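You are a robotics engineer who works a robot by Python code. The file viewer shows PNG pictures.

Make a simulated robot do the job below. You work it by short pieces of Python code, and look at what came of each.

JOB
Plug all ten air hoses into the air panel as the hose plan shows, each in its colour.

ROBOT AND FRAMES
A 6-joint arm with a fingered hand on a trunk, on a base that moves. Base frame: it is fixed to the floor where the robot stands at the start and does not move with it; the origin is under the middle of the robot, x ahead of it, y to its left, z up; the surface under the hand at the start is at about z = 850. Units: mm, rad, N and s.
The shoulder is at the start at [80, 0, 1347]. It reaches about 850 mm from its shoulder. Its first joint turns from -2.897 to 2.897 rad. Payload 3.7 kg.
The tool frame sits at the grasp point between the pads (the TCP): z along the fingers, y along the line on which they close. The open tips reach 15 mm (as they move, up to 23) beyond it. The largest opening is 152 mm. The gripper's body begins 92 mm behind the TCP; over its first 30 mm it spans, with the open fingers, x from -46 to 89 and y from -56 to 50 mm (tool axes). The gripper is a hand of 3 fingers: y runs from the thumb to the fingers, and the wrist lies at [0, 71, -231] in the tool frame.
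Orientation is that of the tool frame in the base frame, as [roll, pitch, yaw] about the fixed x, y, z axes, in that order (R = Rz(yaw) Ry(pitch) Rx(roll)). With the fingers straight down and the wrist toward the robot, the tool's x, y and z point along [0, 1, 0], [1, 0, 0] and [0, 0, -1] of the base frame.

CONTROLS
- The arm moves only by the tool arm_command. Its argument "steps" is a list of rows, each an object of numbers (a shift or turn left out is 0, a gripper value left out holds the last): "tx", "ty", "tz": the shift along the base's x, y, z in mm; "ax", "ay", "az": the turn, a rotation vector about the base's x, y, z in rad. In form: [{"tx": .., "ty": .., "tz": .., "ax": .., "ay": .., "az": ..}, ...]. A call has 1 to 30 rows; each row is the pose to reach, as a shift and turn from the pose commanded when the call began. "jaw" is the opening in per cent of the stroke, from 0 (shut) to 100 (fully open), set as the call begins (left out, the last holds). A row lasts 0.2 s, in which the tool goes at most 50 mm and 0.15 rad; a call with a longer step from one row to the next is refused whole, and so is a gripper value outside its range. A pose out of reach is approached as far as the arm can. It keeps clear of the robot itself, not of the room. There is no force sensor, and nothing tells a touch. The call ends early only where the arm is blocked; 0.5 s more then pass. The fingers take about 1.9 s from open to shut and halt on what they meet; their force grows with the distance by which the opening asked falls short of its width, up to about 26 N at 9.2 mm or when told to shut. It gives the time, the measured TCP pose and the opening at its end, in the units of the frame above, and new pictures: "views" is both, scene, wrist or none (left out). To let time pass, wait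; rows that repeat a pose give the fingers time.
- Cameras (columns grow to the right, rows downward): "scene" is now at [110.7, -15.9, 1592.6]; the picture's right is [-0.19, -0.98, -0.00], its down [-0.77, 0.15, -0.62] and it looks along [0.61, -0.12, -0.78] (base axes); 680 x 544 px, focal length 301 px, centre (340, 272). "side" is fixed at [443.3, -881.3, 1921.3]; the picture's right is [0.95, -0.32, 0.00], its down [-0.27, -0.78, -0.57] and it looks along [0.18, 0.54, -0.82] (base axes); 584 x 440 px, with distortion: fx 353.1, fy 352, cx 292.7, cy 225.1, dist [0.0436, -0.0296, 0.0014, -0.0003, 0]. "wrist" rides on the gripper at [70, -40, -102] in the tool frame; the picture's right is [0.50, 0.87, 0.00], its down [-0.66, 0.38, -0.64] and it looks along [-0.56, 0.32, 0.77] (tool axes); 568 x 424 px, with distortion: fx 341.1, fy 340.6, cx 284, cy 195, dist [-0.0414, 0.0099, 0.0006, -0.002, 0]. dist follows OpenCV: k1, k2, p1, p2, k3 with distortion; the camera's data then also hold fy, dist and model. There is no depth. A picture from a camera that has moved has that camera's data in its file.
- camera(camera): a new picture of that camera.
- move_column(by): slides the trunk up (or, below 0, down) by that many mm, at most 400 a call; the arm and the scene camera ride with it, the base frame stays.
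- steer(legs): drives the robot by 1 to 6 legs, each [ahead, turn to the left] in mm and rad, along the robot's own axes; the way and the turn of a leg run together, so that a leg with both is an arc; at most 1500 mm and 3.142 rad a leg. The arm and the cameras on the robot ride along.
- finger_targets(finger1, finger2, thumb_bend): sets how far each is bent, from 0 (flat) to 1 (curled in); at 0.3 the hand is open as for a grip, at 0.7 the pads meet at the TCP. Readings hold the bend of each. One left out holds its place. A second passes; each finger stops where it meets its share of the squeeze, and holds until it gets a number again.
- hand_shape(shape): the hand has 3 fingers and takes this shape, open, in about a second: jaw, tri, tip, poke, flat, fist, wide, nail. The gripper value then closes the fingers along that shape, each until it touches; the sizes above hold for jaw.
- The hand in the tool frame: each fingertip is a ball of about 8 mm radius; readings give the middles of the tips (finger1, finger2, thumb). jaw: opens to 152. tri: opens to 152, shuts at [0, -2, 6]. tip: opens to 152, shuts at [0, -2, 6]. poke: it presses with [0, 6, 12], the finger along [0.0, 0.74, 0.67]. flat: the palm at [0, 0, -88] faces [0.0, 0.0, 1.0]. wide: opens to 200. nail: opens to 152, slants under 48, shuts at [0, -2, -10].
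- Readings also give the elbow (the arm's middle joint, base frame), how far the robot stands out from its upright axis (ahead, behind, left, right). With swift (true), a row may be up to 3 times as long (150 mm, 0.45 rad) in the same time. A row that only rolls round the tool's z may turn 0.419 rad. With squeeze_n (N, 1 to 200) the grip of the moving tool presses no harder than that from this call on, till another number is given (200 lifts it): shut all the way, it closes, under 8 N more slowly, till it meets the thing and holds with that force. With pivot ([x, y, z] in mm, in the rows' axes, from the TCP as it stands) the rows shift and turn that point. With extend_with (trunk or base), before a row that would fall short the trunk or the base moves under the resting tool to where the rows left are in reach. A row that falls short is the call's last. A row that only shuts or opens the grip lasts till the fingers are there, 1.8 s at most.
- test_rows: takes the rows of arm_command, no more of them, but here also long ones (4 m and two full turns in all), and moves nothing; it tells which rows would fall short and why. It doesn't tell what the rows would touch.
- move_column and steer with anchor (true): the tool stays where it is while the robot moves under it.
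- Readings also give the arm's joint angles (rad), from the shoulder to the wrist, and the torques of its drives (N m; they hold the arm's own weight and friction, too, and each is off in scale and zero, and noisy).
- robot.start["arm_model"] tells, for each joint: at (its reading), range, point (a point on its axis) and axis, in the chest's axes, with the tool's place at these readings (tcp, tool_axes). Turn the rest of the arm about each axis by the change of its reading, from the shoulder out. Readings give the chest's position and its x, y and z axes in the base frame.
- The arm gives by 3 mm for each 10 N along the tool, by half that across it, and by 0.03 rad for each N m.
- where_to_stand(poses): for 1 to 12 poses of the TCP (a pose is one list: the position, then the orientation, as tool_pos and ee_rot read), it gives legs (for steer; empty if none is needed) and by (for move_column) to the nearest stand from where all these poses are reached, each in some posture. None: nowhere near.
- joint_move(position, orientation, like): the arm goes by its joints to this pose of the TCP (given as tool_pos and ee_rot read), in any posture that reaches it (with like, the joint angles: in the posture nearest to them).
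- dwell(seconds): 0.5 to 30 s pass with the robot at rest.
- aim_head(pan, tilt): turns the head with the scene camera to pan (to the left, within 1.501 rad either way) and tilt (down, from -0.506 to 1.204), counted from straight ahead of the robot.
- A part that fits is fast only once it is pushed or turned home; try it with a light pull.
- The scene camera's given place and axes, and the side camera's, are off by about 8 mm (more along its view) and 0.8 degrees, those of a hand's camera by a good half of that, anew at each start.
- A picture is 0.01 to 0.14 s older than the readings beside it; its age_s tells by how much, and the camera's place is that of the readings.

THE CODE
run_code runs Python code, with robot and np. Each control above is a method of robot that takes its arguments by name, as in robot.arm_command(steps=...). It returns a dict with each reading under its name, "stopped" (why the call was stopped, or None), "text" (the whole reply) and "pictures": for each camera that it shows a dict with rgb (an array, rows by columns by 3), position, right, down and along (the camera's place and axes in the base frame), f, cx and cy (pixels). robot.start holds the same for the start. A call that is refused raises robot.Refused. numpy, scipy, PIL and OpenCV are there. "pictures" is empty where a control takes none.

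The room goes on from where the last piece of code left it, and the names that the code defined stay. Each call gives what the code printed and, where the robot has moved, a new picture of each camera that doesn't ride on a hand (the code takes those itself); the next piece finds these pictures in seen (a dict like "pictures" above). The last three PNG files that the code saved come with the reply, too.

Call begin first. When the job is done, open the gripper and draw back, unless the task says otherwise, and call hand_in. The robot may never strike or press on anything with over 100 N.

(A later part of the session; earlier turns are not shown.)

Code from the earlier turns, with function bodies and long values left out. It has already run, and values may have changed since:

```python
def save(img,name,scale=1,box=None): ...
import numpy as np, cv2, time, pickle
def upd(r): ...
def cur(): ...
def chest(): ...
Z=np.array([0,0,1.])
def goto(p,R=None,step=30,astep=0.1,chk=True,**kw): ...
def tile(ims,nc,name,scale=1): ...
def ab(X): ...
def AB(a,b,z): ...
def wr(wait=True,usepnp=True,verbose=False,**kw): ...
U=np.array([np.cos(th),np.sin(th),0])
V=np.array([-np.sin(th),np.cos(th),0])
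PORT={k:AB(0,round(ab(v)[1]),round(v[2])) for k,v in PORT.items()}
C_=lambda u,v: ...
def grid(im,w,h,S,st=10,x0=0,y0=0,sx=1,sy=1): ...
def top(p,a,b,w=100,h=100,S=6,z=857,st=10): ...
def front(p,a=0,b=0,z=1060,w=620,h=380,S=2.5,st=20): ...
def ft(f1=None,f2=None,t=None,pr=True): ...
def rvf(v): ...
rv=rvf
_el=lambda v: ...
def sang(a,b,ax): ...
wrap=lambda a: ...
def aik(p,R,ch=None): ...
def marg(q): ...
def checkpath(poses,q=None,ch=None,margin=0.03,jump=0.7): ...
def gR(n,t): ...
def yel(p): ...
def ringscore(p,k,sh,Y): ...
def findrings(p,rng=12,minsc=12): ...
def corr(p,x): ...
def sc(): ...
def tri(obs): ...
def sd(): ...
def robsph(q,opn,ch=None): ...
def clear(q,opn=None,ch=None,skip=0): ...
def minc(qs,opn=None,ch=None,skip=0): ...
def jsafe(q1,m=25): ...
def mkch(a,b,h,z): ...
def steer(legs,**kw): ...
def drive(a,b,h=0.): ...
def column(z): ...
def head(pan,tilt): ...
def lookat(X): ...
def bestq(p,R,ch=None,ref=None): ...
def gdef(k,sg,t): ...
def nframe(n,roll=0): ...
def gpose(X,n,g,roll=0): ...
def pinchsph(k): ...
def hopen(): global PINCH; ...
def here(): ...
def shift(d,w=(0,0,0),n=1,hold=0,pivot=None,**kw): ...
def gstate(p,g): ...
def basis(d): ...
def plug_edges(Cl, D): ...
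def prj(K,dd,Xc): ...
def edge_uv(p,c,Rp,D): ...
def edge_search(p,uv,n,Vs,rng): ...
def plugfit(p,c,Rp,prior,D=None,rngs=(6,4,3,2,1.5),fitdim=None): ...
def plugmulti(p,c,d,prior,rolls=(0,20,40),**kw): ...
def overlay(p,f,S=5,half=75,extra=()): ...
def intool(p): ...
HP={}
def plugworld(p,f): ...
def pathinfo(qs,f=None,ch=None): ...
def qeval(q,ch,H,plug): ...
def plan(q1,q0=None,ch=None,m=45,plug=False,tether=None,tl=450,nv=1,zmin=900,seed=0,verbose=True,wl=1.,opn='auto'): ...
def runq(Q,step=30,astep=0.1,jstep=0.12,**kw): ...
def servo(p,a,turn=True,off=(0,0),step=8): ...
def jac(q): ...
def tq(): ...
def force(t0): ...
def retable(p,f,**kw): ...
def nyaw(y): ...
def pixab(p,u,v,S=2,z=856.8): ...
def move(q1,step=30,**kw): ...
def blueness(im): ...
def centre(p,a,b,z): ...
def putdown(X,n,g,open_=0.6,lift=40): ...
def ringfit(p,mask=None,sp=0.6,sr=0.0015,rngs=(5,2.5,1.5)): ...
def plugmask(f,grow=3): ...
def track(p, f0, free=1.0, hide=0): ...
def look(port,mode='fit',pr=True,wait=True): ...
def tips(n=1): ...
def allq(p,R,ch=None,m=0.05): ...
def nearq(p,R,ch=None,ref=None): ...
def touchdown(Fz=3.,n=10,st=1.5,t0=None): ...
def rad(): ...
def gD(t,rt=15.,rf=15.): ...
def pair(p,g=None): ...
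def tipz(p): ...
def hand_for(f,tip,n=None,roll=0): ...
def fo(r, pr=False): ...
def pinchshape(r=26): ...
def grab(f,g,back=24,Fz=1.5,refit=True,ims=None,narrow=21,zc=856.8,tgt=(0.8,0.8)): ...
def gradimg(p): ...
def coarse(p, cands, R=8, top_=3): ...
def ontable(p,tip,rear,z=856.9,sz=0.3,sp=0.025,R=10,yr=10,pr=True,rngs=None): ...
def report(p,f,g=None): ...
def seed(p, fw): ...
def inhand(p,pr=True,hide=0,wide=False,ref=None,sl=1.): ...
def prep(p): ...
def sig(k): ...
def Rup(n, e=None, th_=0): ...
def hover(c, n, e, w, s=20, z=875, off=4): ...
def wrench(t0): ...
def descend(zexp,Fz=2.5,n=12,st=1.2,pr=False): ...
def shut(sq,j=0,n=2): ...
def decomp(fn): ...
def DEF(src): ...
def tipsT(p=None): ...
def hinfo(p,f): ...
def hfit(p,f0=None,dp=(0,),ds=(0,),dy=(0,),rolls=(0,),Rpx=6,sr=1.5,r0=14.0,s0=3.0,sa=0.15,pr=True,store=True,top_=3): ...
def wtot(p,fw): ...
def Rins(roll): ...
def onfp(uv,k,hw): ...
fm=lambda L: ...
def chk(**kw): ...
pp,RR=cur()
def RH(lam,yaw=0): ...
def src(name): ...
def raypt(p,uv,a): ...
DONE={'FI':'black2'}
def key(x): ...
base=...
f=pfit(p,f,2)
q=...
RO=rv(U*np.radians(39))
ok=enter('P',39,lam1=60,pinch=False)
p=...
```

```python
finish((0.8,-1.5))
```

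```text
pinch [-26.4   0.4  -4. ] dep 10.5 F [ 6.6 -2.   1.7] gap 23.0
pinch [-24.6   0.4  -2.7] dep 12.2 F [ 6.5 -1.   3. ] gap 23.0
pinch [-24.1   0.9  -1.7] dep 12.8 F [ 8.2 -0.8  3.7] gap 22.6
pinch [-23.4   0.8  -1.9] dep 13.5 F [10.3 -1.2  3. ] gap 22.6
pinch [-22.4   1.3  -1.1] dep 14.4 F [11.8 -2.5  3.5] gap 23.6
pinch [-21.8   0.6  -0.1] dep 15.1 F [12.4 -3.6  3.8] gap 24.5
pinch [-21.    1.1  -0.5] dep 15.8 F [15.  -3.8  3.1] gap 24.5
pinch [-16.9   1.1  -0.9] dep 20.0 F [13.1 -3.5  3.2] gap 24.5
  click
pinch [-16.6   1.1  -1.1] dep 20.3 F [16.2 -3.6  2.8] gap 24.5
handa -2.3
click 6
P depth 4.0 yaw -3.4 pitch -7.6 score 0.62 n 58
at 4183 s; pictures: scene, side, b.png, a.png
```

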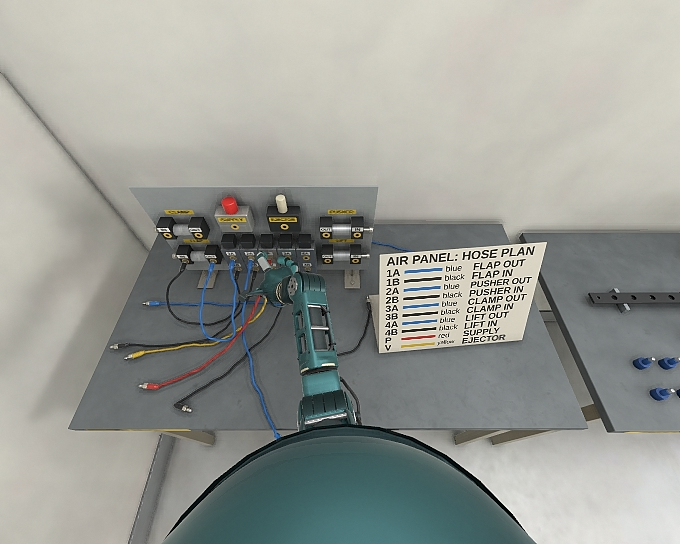

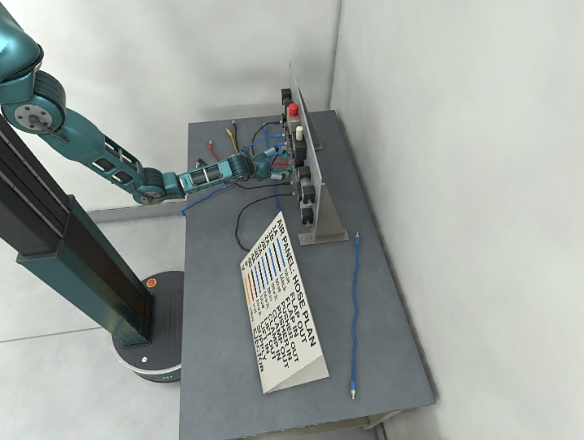

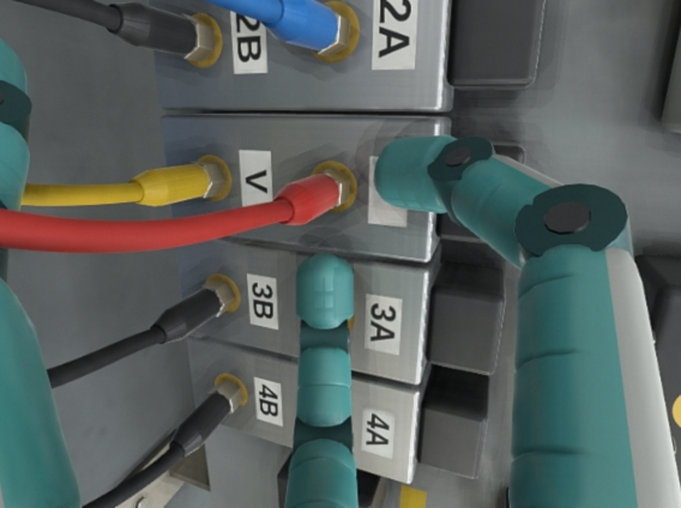

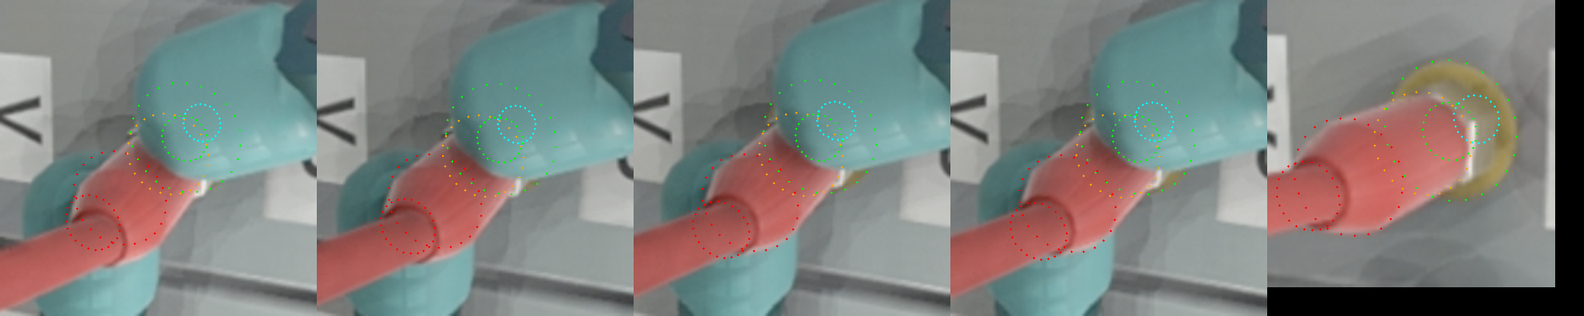

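```python
DONE['P']=1
ft(t=0.15); shift(-18*U+12*Z-30*V,n=4); shift(-10*U+20*Z-35*V,n=4,hold=1); ims=[wr(usepnp=False)['rgb']]
shift(-15*U+50*Z-10*V,n=5,hold=1); ims.append(wr(usepnp=False)['rgb']); tile(ims,2,'a.png',0.9); zoomside()
```

```text
{'thumb_bend': 0.15} bend [0.6, 0.6, 0.21] tips [[23.8, 14.5, 5.4], [-24.3, 14.4, 5.5], [0.4, -108.9, -6.7]] open 110.3
at 4189 s; pictures: scene, side, a.png, z.png
```

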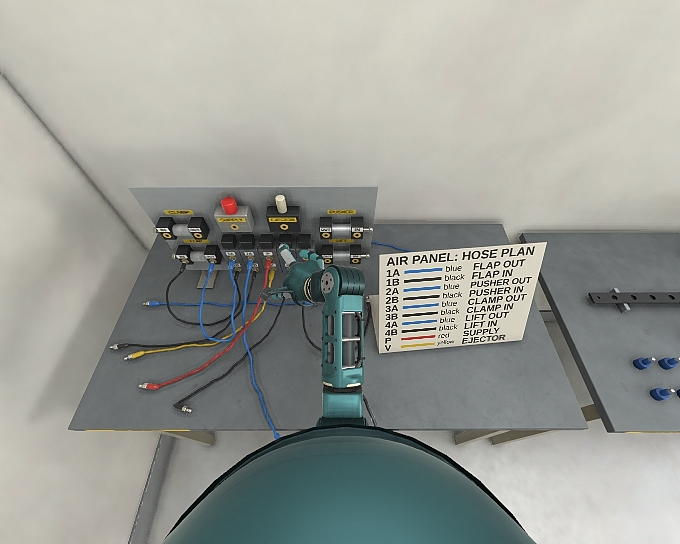

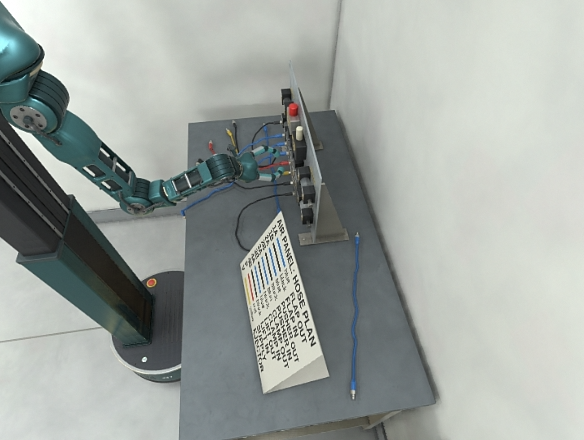

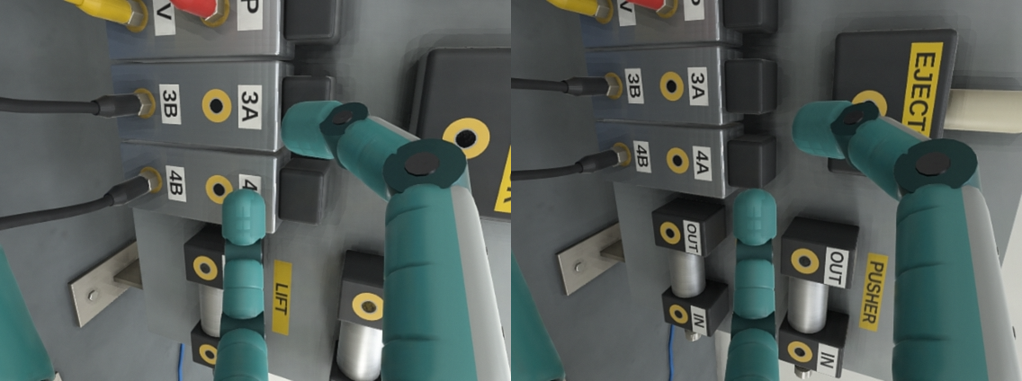

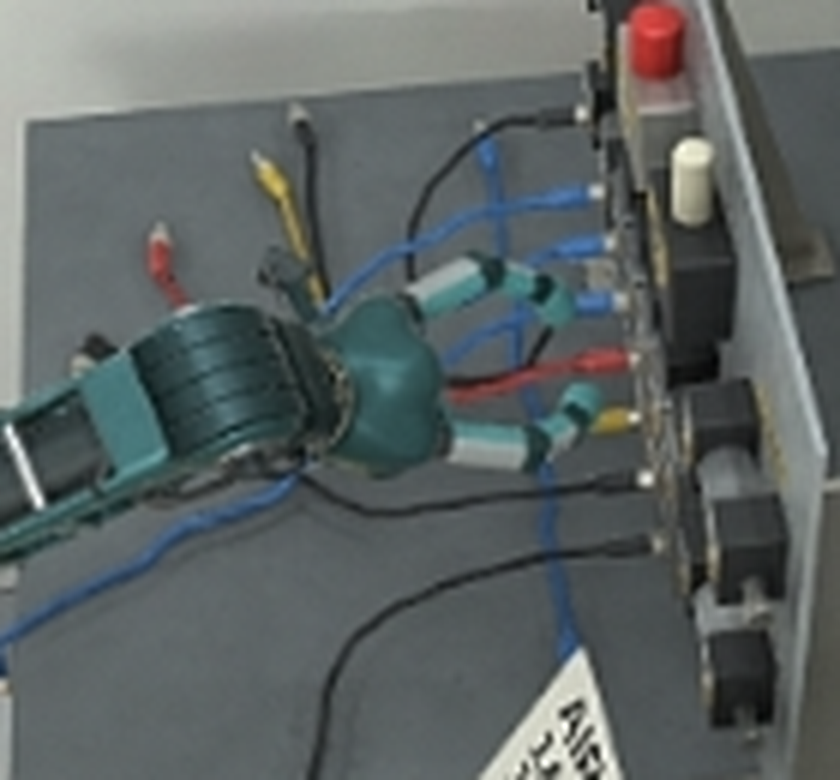

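```python
shift(-40*U,n=2); shape('nail',24)
tip=(-60,422); rear=(-59,369)
picksearch(tip,rear,(-660,-620,-580),(160,200),(1467,1420,1370,1320),gs='B',top_=5)
gostand(-620,180,1467); column(1400); print(base())
p,fw=gohover(tip,rear,'B'); save(top(p,-60,390,240,180,3.5,z=857,st=20),'a.png',1)
```

```text
(40.0, 'B', -580, 200, 0, 1370, 0.3, 'panel', 45)
(40.0, 'B', -580, 160, 0, 1370, 0.25, 'panel', 45)
(40.0, 'B', -620, 200, 0, 1320, 0.28, 'panel', 45)
(40.0, 'B', -620, 160, 0, 1320, 0.21, 'panel', 45)
(38.5, 'B', -580, 200, 0, 1420, 0.19, 'panel', 45)
plan ok True min clr 149 len 158 zmax 1097 
base [-1021.803   -38.404     0.501  1467.5  ]
base [-620.548  181.622    0.001 1467.1  ]
(np.float64(-619.9454220654932), np.float64(181.12421512228602), np.float64(0.001281544055363959), np.float64(1400.6))
plan ok True min clr 42 len 250 zmax 998 
table plug c [-63.7 404.9 857.1] yaw 91.3 pitch -1.3 score 0.70 n 53 [0.87, 0.89, 0.58, 0.62]
at 4228 s; pictures: scene, side, a.png
```

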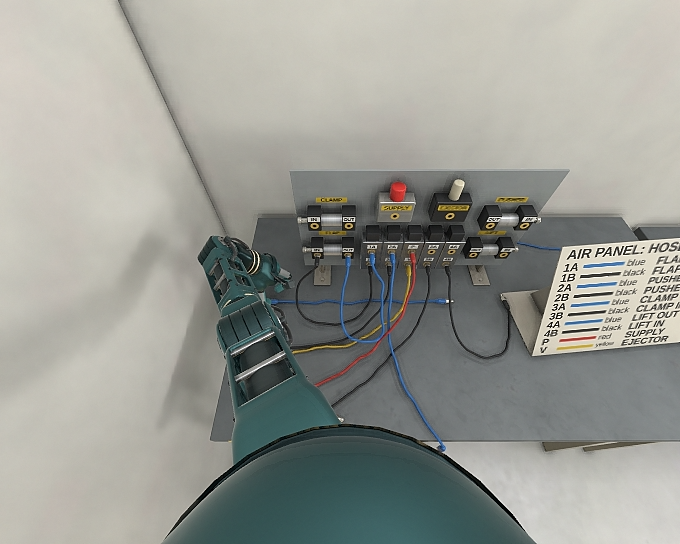

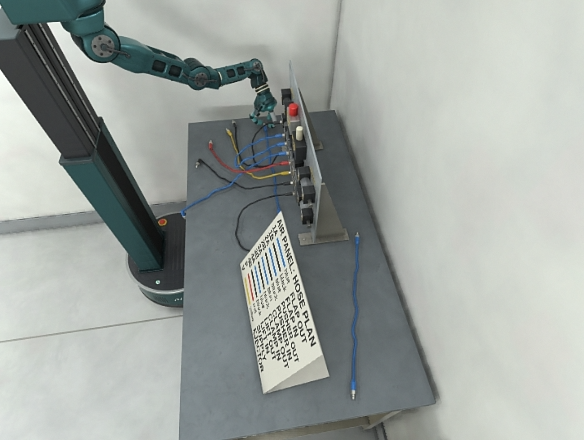

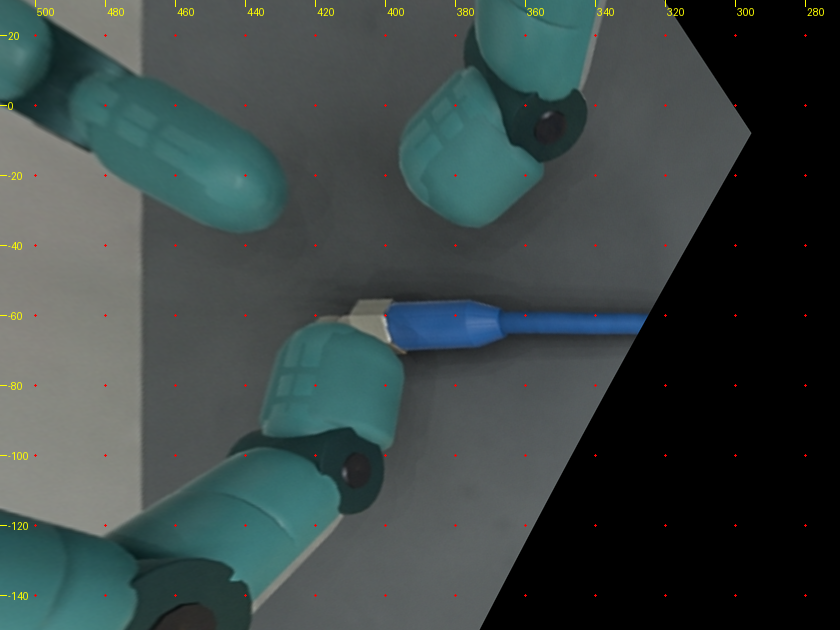

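```python
upd(robot.move_column(by=-60,anchor=True)); print(base(),[None if (q:=bestq(*x)) is None else round(qm(q),2) for x in pickposes(tip,rear,'B')])
p=wr(usepnp=False); fw=ontable(p,tip,rear)
p,f=pickto(fw,s=25.5); save(p['rgb'],'b.png',1.2)
```

```text
(np.float64(-620.3570116126007), np.float64(181.14858815475918), np.float64(0.001281544055363959), np.float64(1342.1)) [np.float64(0.3), np.float64(0.19)]
table plug c [-64.  404.2 857.3] yaw 91.5 pitch -2.4 score 0.70 n 51 [0.92, 0.57, 0.73, 0.59]
touch at cmd z 846.1 [ 0.6  0.1 -4.3]
tcp z 846.8
opening 16.7 [[16.5, 9.1, -10.5], [-13.1, 6.8, -9.8], [-0.5, -15.1, -10.6]]
opening 11.9 [[14.6, 9.4, -9.1], [-9.5, 4.7, -12.2], [0.2, -12.2, -11.9]]
opening 9.6 [[14.6, 9.4, -9.1], [-8.1, 3.9, -12.1], [-0.4, -8.7, -12.7]]
hand: pivot 3.5 side 4.4 s 26.8 out 0.9 offw 3.9 | tips s [25.  20.3 35. ] r [10.9 12.2 10.7] score 0.76 n 55 [0.82, 0.76, 0.58, 0.91]
pinch s 22.7
at 4241 s; pictures: scene, side, b.png
```

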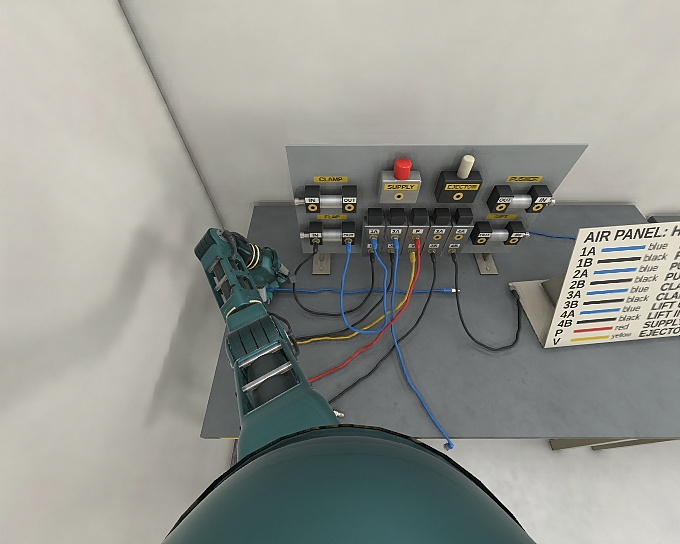

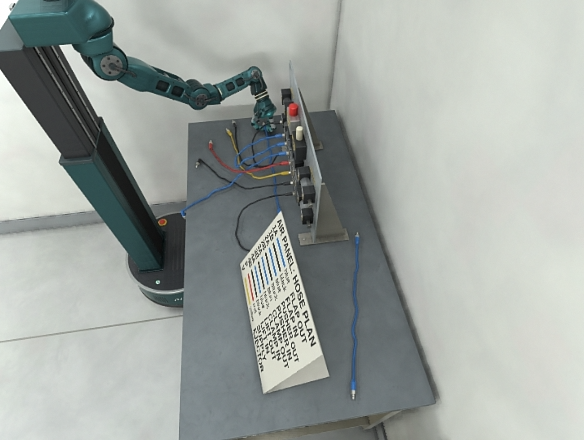

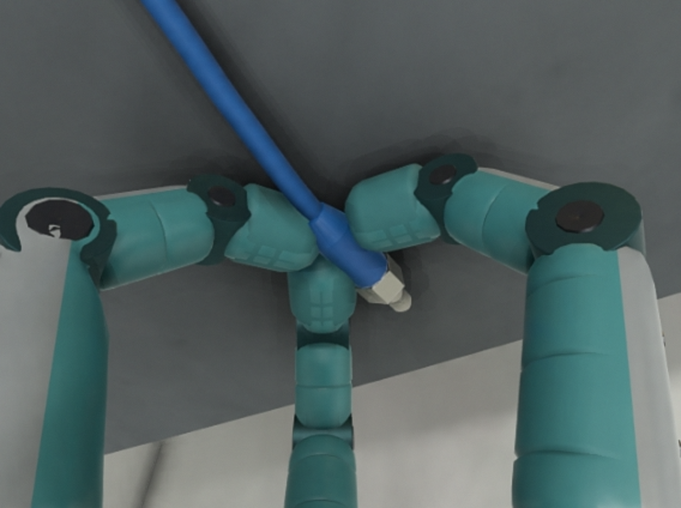

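```python
shift((0,0,15),n=2)
pp([((-66,440,895),(0,1,0.25)),((-70,490,940),(0,1,0.5))],cm=22)
slowcol(1400); P=ab(cur()[0]); pp([((-72,500,P[2]+15),(0,1,0.7))],cm=22)
slowcol(1467); P=ab(cur()[0]); pp([((-72,505,P[2]+15),(0,0.8,1)),((-72,505,1170),(0,0.6,1))],cm=22)
save(wr(usepnp=False)['rgb'],'b.png',1.0); save(sd()['rgb'],'a.png',4,box=(190,50,350,230))
```

```text
[-66. 440. 895.] dev 0 q [-0.5   0.74  1.04 -0.41 -1.71 -1.56] qm 0.30 z-axis [-0.05  0.3  -0.95]
[-70. 490. 940.] dev 0 q [-0.51  0.72  1.21 -0.23 -1.76 -1.51] qm 0.25 z-axis [-0.03  0.5  -0.87]
clr (np.float64(17.205818433436775), 'table')
[ -72.  500. 1015.] dev 0 q [-0.47  0.67  1.34 -0.11 -1.75 -1.48] qm 0.26 z-axis [ 0.    0.62 -0.78]
clr (np.float64(78.82074871626355), 'wallL')
[ -72.  505. 1098.] dev 0 q [-0.4   0.53  1.53  0.11 -1.61 -1.38] qm 0.40 z-axis [ 0.1   0.81 -0.57]
[ -72.  505. 1170.] dev 0 q [-0.37  0.53  1.73  0.19 -1.7  -1.27] qm 0.31 z-axis [ 0.18  0.87 -0.45]
clr (np.float64(75.46971827733785), 'wallL')
at 4256 s; pictures: scene, side, b.png, a.png
```

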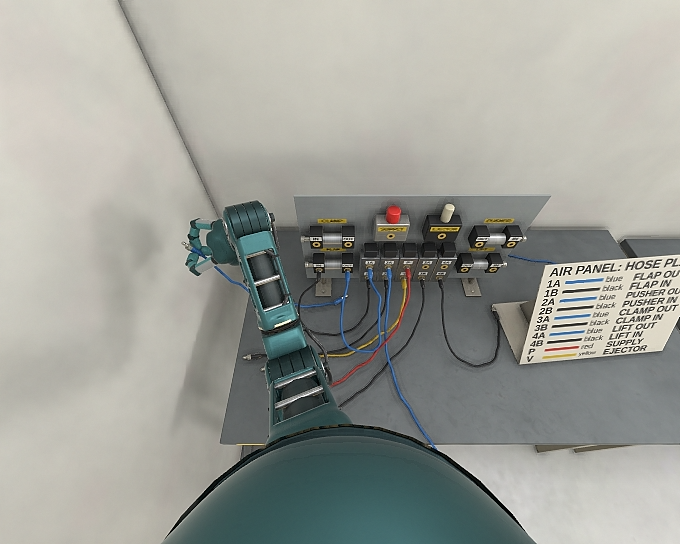

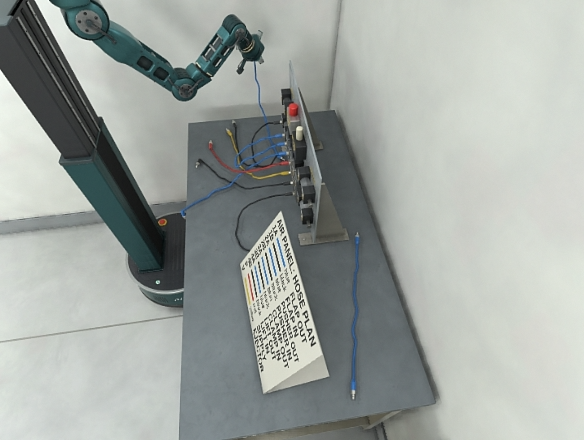

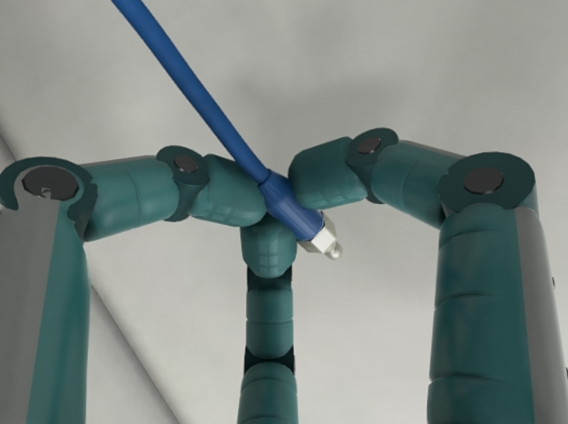

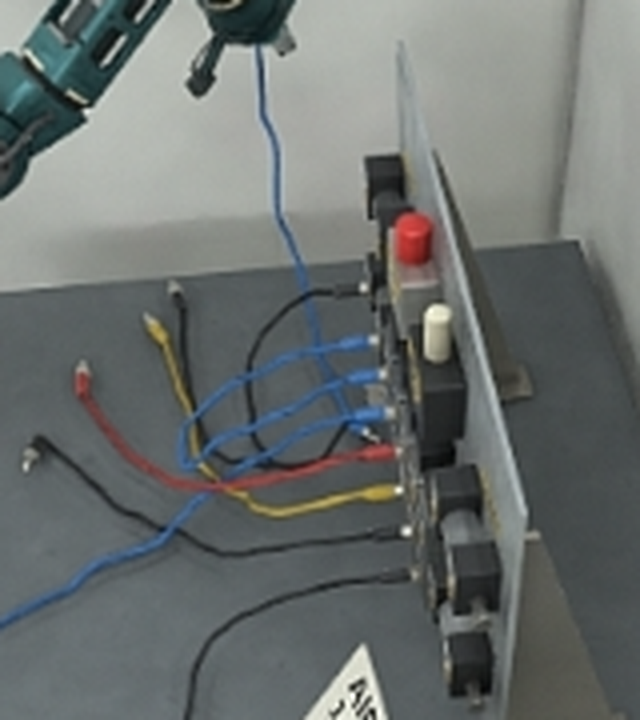

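```python
pp([((-75,505,1250),(0,0.5,1)),((-78,500,1330),(0,0.35,1)),((-80,490,1400),(0,0.2,1)),((-85,460,1460),(0,0,1))],cm=25); upd(robot.dwell(seconds=2))
save(wr(usepnp=False)['rgb'],'b.png',1.0); save(sd()['rgb'],'a.png',4,box=(190,20,350,200))
```

```text
[ -75.  505. 1250.] dev 20 q [-0.25  0.57  1.74  0.54 -1.56 -1.52] qm 0.45 z-axis [ 0.    0.98 -0.21]
[ -78.  500. 1330.] dev 20 q [-0.21  0.67  1.79  0.68 -1.64 -1.41] qm 0.37 z-axis [-0.02  1.   -0.09]
[ -80.  490. 1400.] dev 20 q [-0.2   0.67  1.96  0.7  -1.6  -1.17] qm 0.41 z-axis [0.1  0.99 0.09]
[ -85.  460. 1460.] dev 20 q [-0.14  0.77  2.06  0.72 -1.7  -1.08] qm 0.30 z-axis [0.14 0.98 0.12]
clr (np.float64(77.48425305376009), 'wallL')
at 4266 s; pictures: scene, side, b.png, a.png
```

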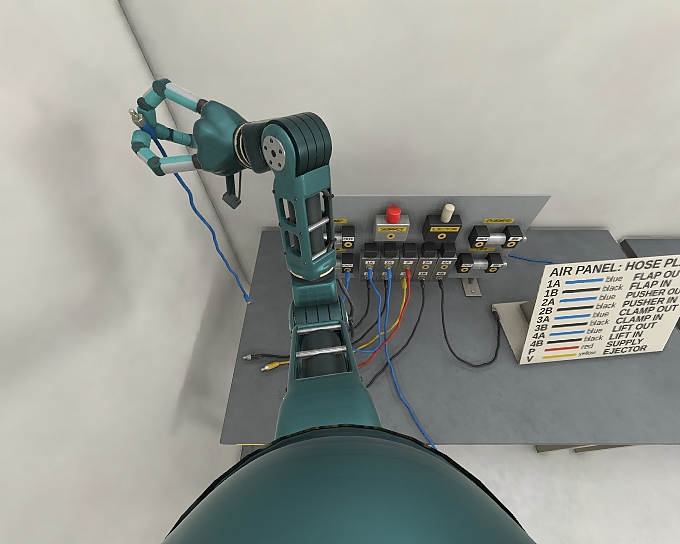

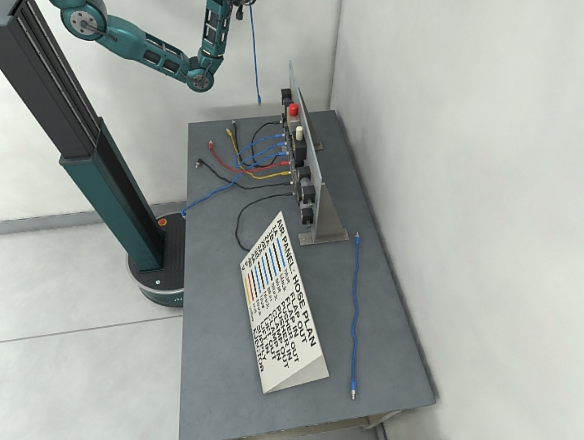

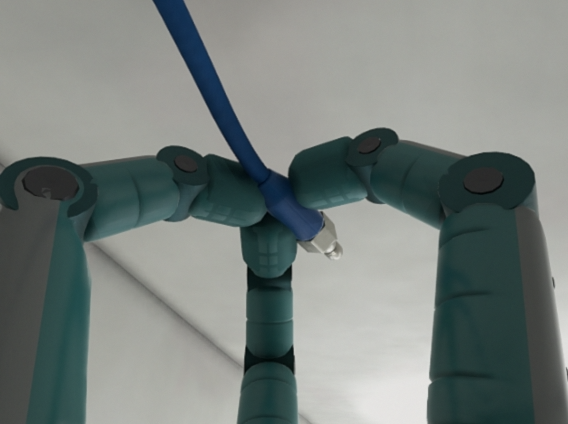

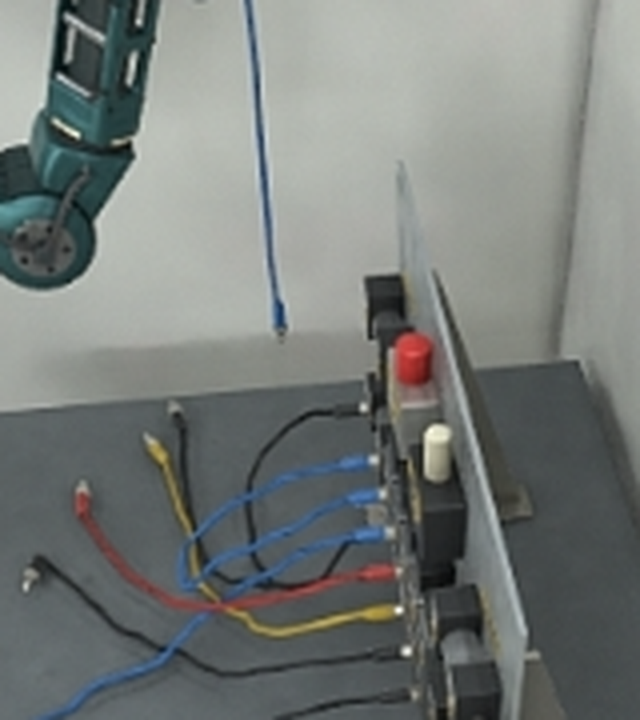

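```python
for a in (-740,-860): toa(a,False); upd(robot.dwell(seconds=0.8))
pp([((-305,400,1450),(0,0,1)),((-295,350,1412),(0,0,1))],step=14,pr=False); upd(robot.dwell(seconds=2)); ims=[sd()['rgb'][60:300,100:340]]
pp([((-292,290,1385),(0,-0.2,1)),((-280,195,1360),(0.05,-0.4,1)),((-255,95,1305),(0.15,-0.55,1))],step=14,pr=False); ims.append(sd()['rgb'][60:300,100:340])
pp([((-225,10,1230),(0.3,-0.55,1)),((-200,-45,1150),(0.5,-0.3,1)),((-180,-60,1090),(0.5,0,1))],step=14,last=RH(66,5),pr=False); upd(robot.dwell(seconds=1)); ims.append(sd()['rgb'][60:300,100:340])
tile(ims,3,'a.png',2)
ok=anchordrive(-670,-230)
if ok:
    goto(AB(-135,-62,1040),RH(54,0),step=12); toa(-650,True); goto(AB(-115,-64,1025),rv(U*np.radians(12))@RH(48),step=12)
    p,f=hchk(); save(p['rgb'],'b.png',1.2); print(insmarg('3A',39,chest()))
```

```text
clr (np.float64(167.71065366132433), 'wallL')
clr (np.float64(256.5363792004829), 'plate')
clr (np.float64(161.91210745778275), 'panel')
[  0.23 163.    47.  ]
(np.float64(-672.4291950815237), np.float64(-229.23803164269324), np.float64(-0.013172759009951296), np.float64(1466.8)) [-179.71   -62.735 1089.8  ]
hand: pivot 5.5 side 3.7 s 26.5 out -0.7 offw 4.8 | tips s [25.5 20.8 33.2] r [11.3 12.8 12.3] score 0.67 n 53 [0.81, 0.53, 0.78, 0.78]
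0.39
at 4326 s; pictures: scene, side, a.png, b.png
```

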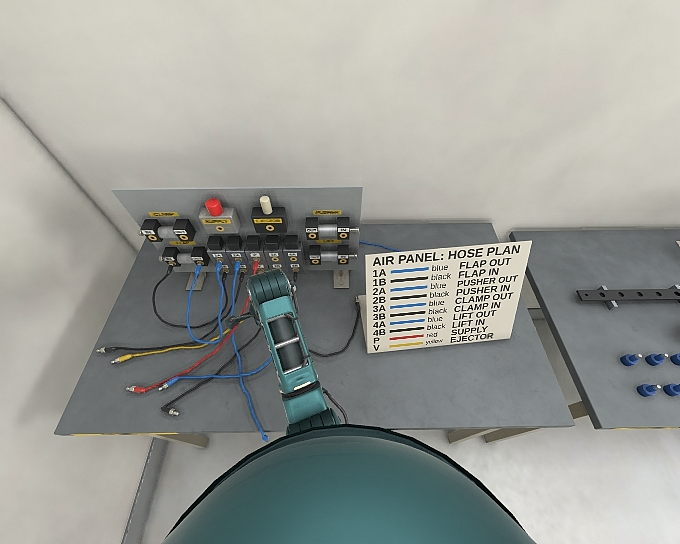

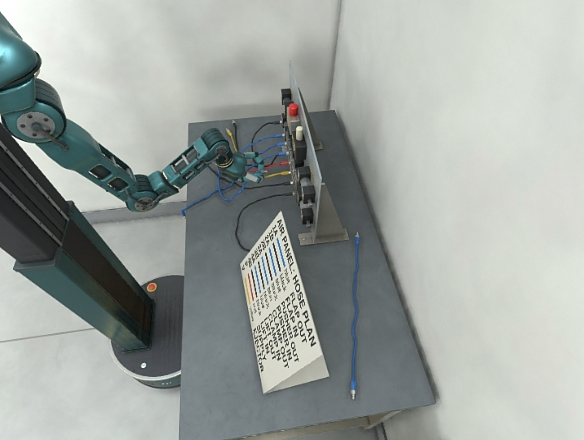

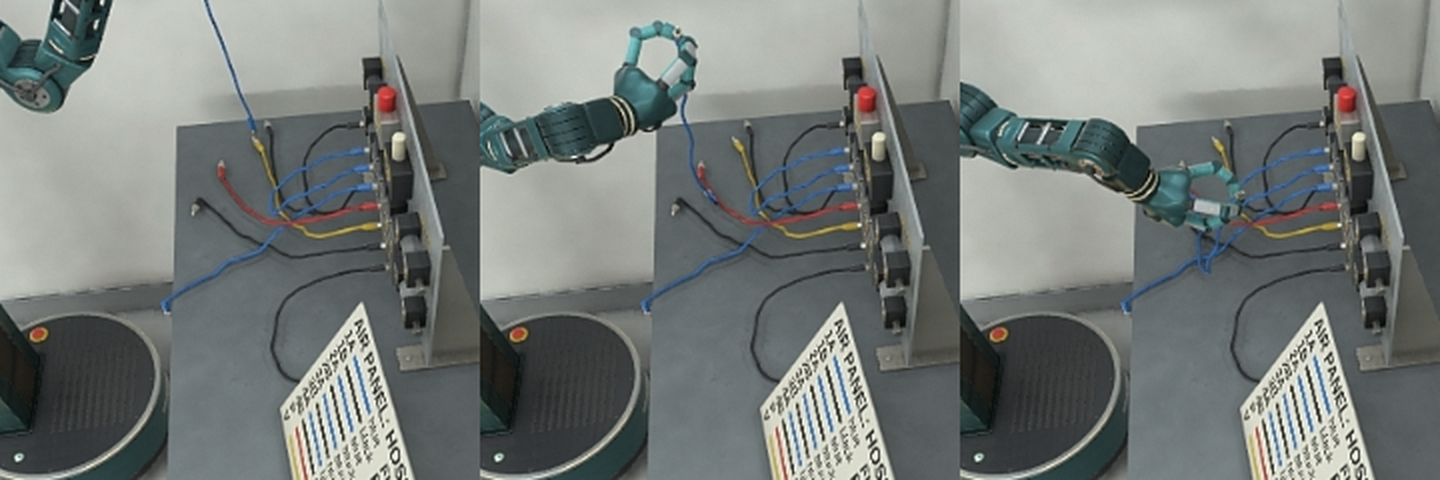

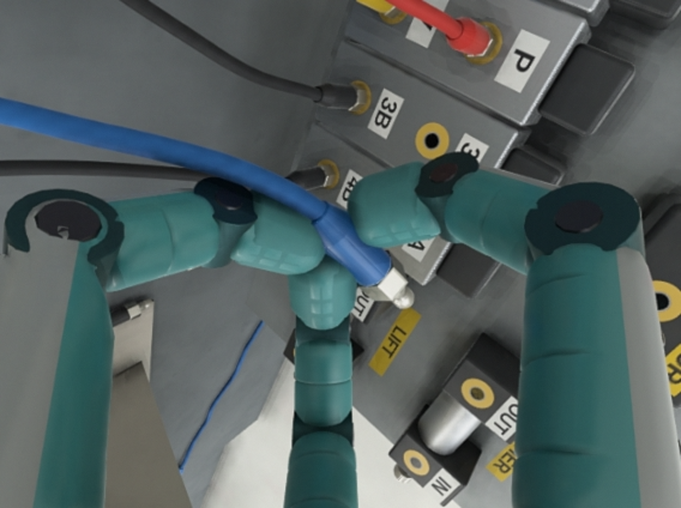

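```python
goto(AB(-85,-150,1035),rv(U*np.radians(12))@RH(48),step=12,hold=2); ims=[wr(usepnp=False)['rgb']]
goto(AB(-85,-110,1030),rv(U*np.radians(15))@RH(48),step=12,hold=2); ims.append(wr(usepnp=False)['rgb']); tile(ims,2,'a.png',1.0)
```

```text
at 4331 s; pictures: scene, side, a.png
```

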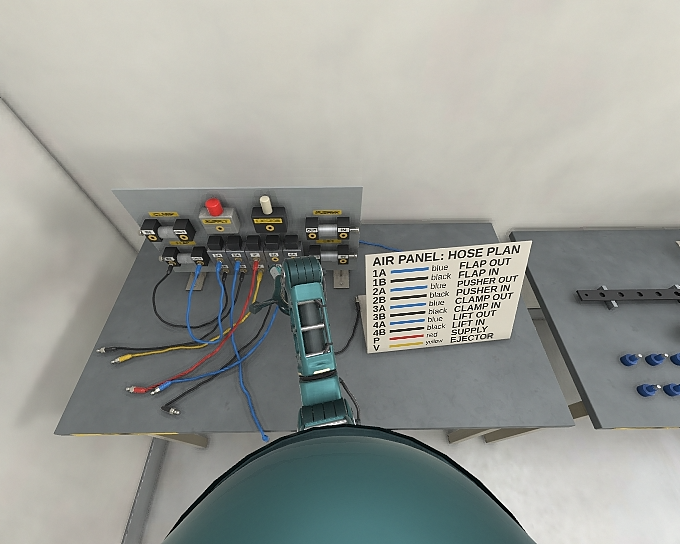

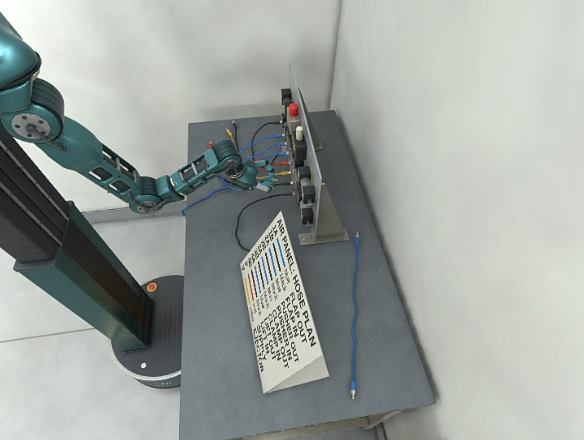

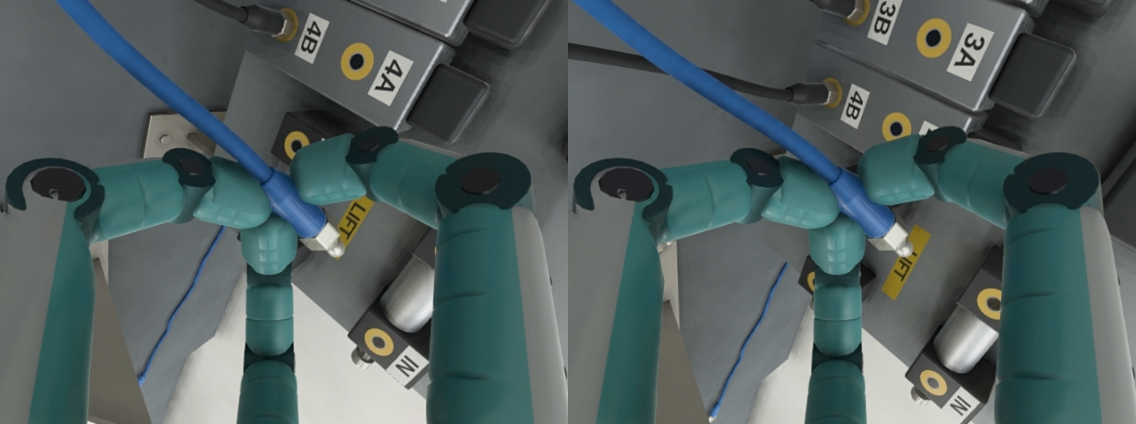

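```python
DEF('''
def insert(port,roll,t=0.27,pinch=True,lam1=60,lam0=42):
    if pinch:
        p,f=topinch(t=0.42); HP['f']=f
        if t<0.4: ft(t=t,pr=False)
    ok=enter(port,roll,lam0=lam0,lam1=lam1,pinch=False)
    if ok:
        ims=arc(over=1.0,n=10)
        p=pstat(port,HP['E']['tb'],3); tile(ims[-7:]+[p['w']],4,'c.png',0.8); save(p['w'],'d.png',1.7)
    return ok
''')
ok=insert('3A',39)
```

```text
opening 5.7 [[15.3, 9.3, -7.5], [-6.4, 3.1, -11.9], [0.1, -6.9, -13.2]]
{'thumb_bend': 0.42} bend [0.7, 0.75, 0.37] tips [[15.8, 9.3, -5.6], [-7.1, 4.3, -11.5], [-0.2, -51.9, 2.1]] open 49.1
pinch: phi 9.9 side -9.1 s 25.1 out 1.3 ox 0.3 gap 24.2 score 0.62
pinch: phi 9.0 side -8.0 s 25.4 out 1.7 ox 0.1 gap 24.2 score 0.62
ent yaw 1.0 handa -4.1 plugs (np.float64(10.7), 'P', 'f0.0') qm 0.32 {}
fin yaw -4.0 handa -11.8 plugs (np.float64(20.4), 'V', 'f2.0') qm 0.5 {}
  ball [-12.6   2.5   3.3] yaw -23.7 pitch 23.7 phi 7.5 score 0.77 rings 158
  ball [-4.5  0.2  0.3] yaw -23.7 pitch 23.9 phi 7.4 score 0.76 rings 167
  feed [-1.1  0.2 -0.1] F [ 0.4 -0.2  0.4] phi 7.5 sd -4.3
  feed [-0.3  0.3 -0.3] F [ 0.5 -0.1  0.2] phi 7.7 sd -4.4
  feed [ 0.4  0.4 -0.7] F [ 2.1 -1.2  1.9] phi 7.8 sd -4.9
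  feed [ 2.1 -0.3 -0.6] F [1.2 0.1 0.9] phi 11.0 sd -4.7
  feed [ 2.2 -0.2 -0.6] F [ 1.9 -0.4  1.2] phi 10.4 sd -4.5
  feed [ 2.3 -0.2 -0.6] F [ 3.5 -0.7  1.4] phi 8.9 sd -4.4
in True
  arc [-23.9  12.8 -12.6] |29.9| th 41 F [ 3.1 -1.7  2.7] Fa 4.4 Fp 0.8 gap 24.0
  arc [-24.5  11.9 -11.8] |29.7| th 39 F [ 3.  -2.4  3.1] Fa 4.8 Fp 1.2 gap 24.0
  arc [-25.3  11.  -10.4] |29.4| th 36 F [ 3.2 -2.5  3.4] Fa 5.0 Fp 1.7 gap 24.0
  arc [-26.7   8.8  -8.6] |29.4| th 30 F [ 4.6 -1.5  1.5] Fa 5.1 Fp 0.5 gap 24.0
  arc [-27.3   8.4  -7.5] |29.5| th 28 F [ 3.8 -2.3  2.4] Fa 4.9 Fp 1.1 gap 24.0
  arc [-27.6   7.   -6.4] |29.2| th 24 F [ 4.7 -3.   2.9] Fa 6.0 Fp 1.9 gap 24.0
  arc [-28.4   5.5  -4.6] |29.3| th 20 F [ 3.3 -2.2  2.3] Fa 4.1 Fp 1.9 gap 24.0
  arc [-28.1   4.4  -3.9] |28.7| th 18 F [ 3.4 -2.1  1.8] Fa 4.0 Fp 1.6 gap 24.0
  arc [-27.7   2.   -2.2] |27.9| th 12 F [ 3.3 -2.1  1.5] Fa 3.8 Fp 1.8 gap 24.0
  arc [-27.4   0.4  -0.9] |27.4| th 8 F [ 5.2 -1.5  1. ] Fa 5.4 Fp 1.1 gap 23.1
pinch [-27.4   0.4  -0.9] dep 8.3 F [ 4.5 -2.1  1.5] gap 23.1
at 4366 s; pictures: scene, side, a.png, c.png, d.png
```

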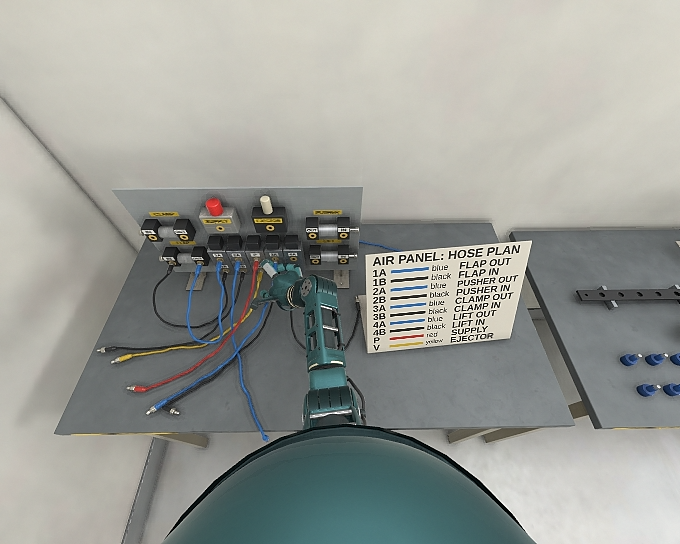

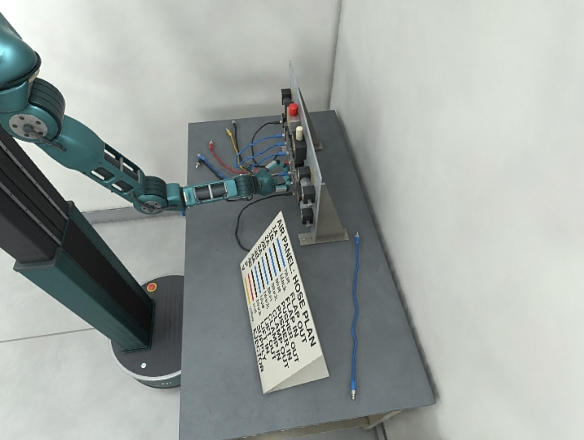

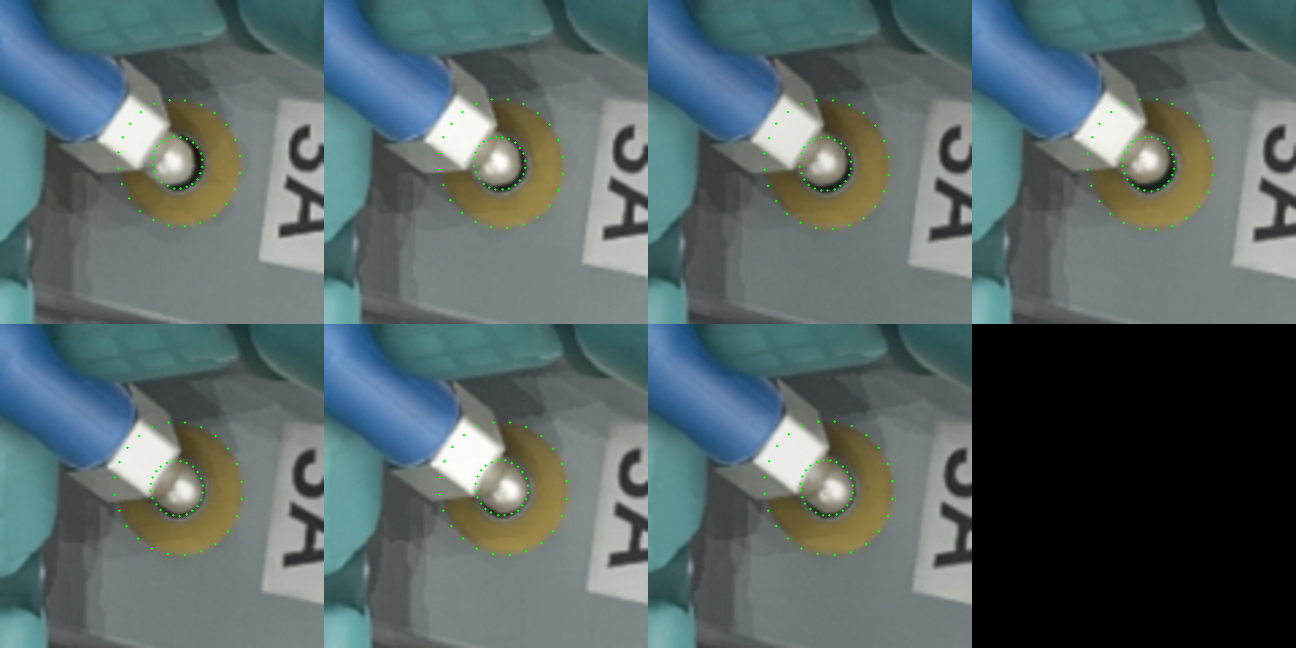

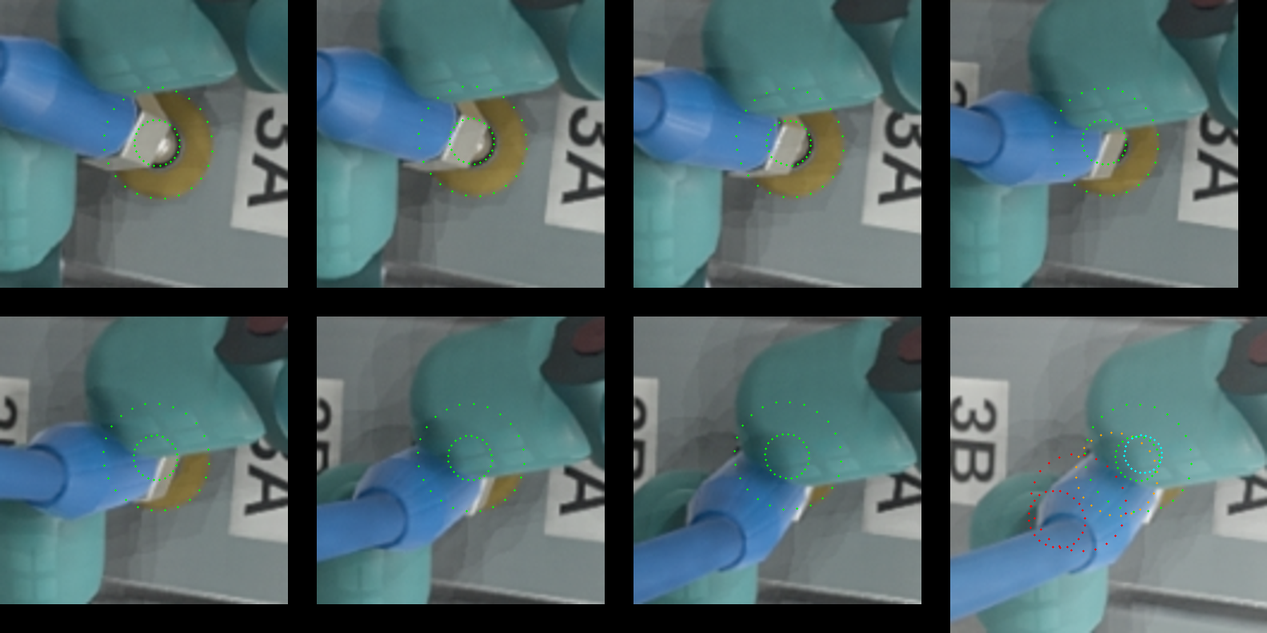

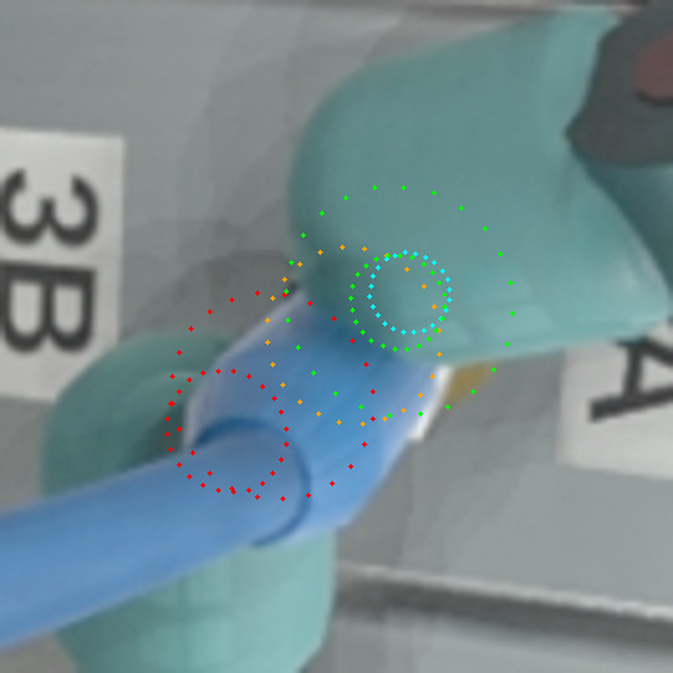

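```python
finish((1.7,-1.6))
```

```text
pinch [-27.4   0.4  -0.9] dep 8.4 F [ 4.6 -1.7  1.3] gap 23.1
pinch [-27.3   0.8  -1.3] dep 8.5 F [ 5.4 -1.1  0.8] gap 23.1
pinch [-26.4   1.6  -1.4] dep 9.3 F [ 7.5 -1.   0.5] gap 22.6
pinch [-23.7   2.1  -1.6] dep 12.1 F [ 7.1 -1.5  0.9] gap 22.9
pinch [-22.6   2.2  -1.9] dep 13.1 F [ 9.  -1.8  0.9] gap 22.9
pinch [-21.9   2.9  -1.8] dep 13.8 F [10.8 -1.8  0.6] gap 22.3
pinch [-21.1   1.8  -1.4] dep 14.7 F [12.  -3.   1.3] gap 23.0
pinch [-19.6   2.4  -1.7] dep 16.2 F [13.4 -4.   1.9] gap 24.0
pinch [-19.    3.7  -1.3] dep 16.7 F [16.  -4.6  2. ] gap 22.0
pinch [-18.4   3.6  -2.8] dep 17.3 F [17.6 -5.7  1.6] gap 22.4
pinch [-16.4   3.   -2.4] dep 19.4 F [18.3 -7.7  3. ] gap 23.0
handa -0.3
click 0
at 4380 s; pictures: scene, side, a.png
```

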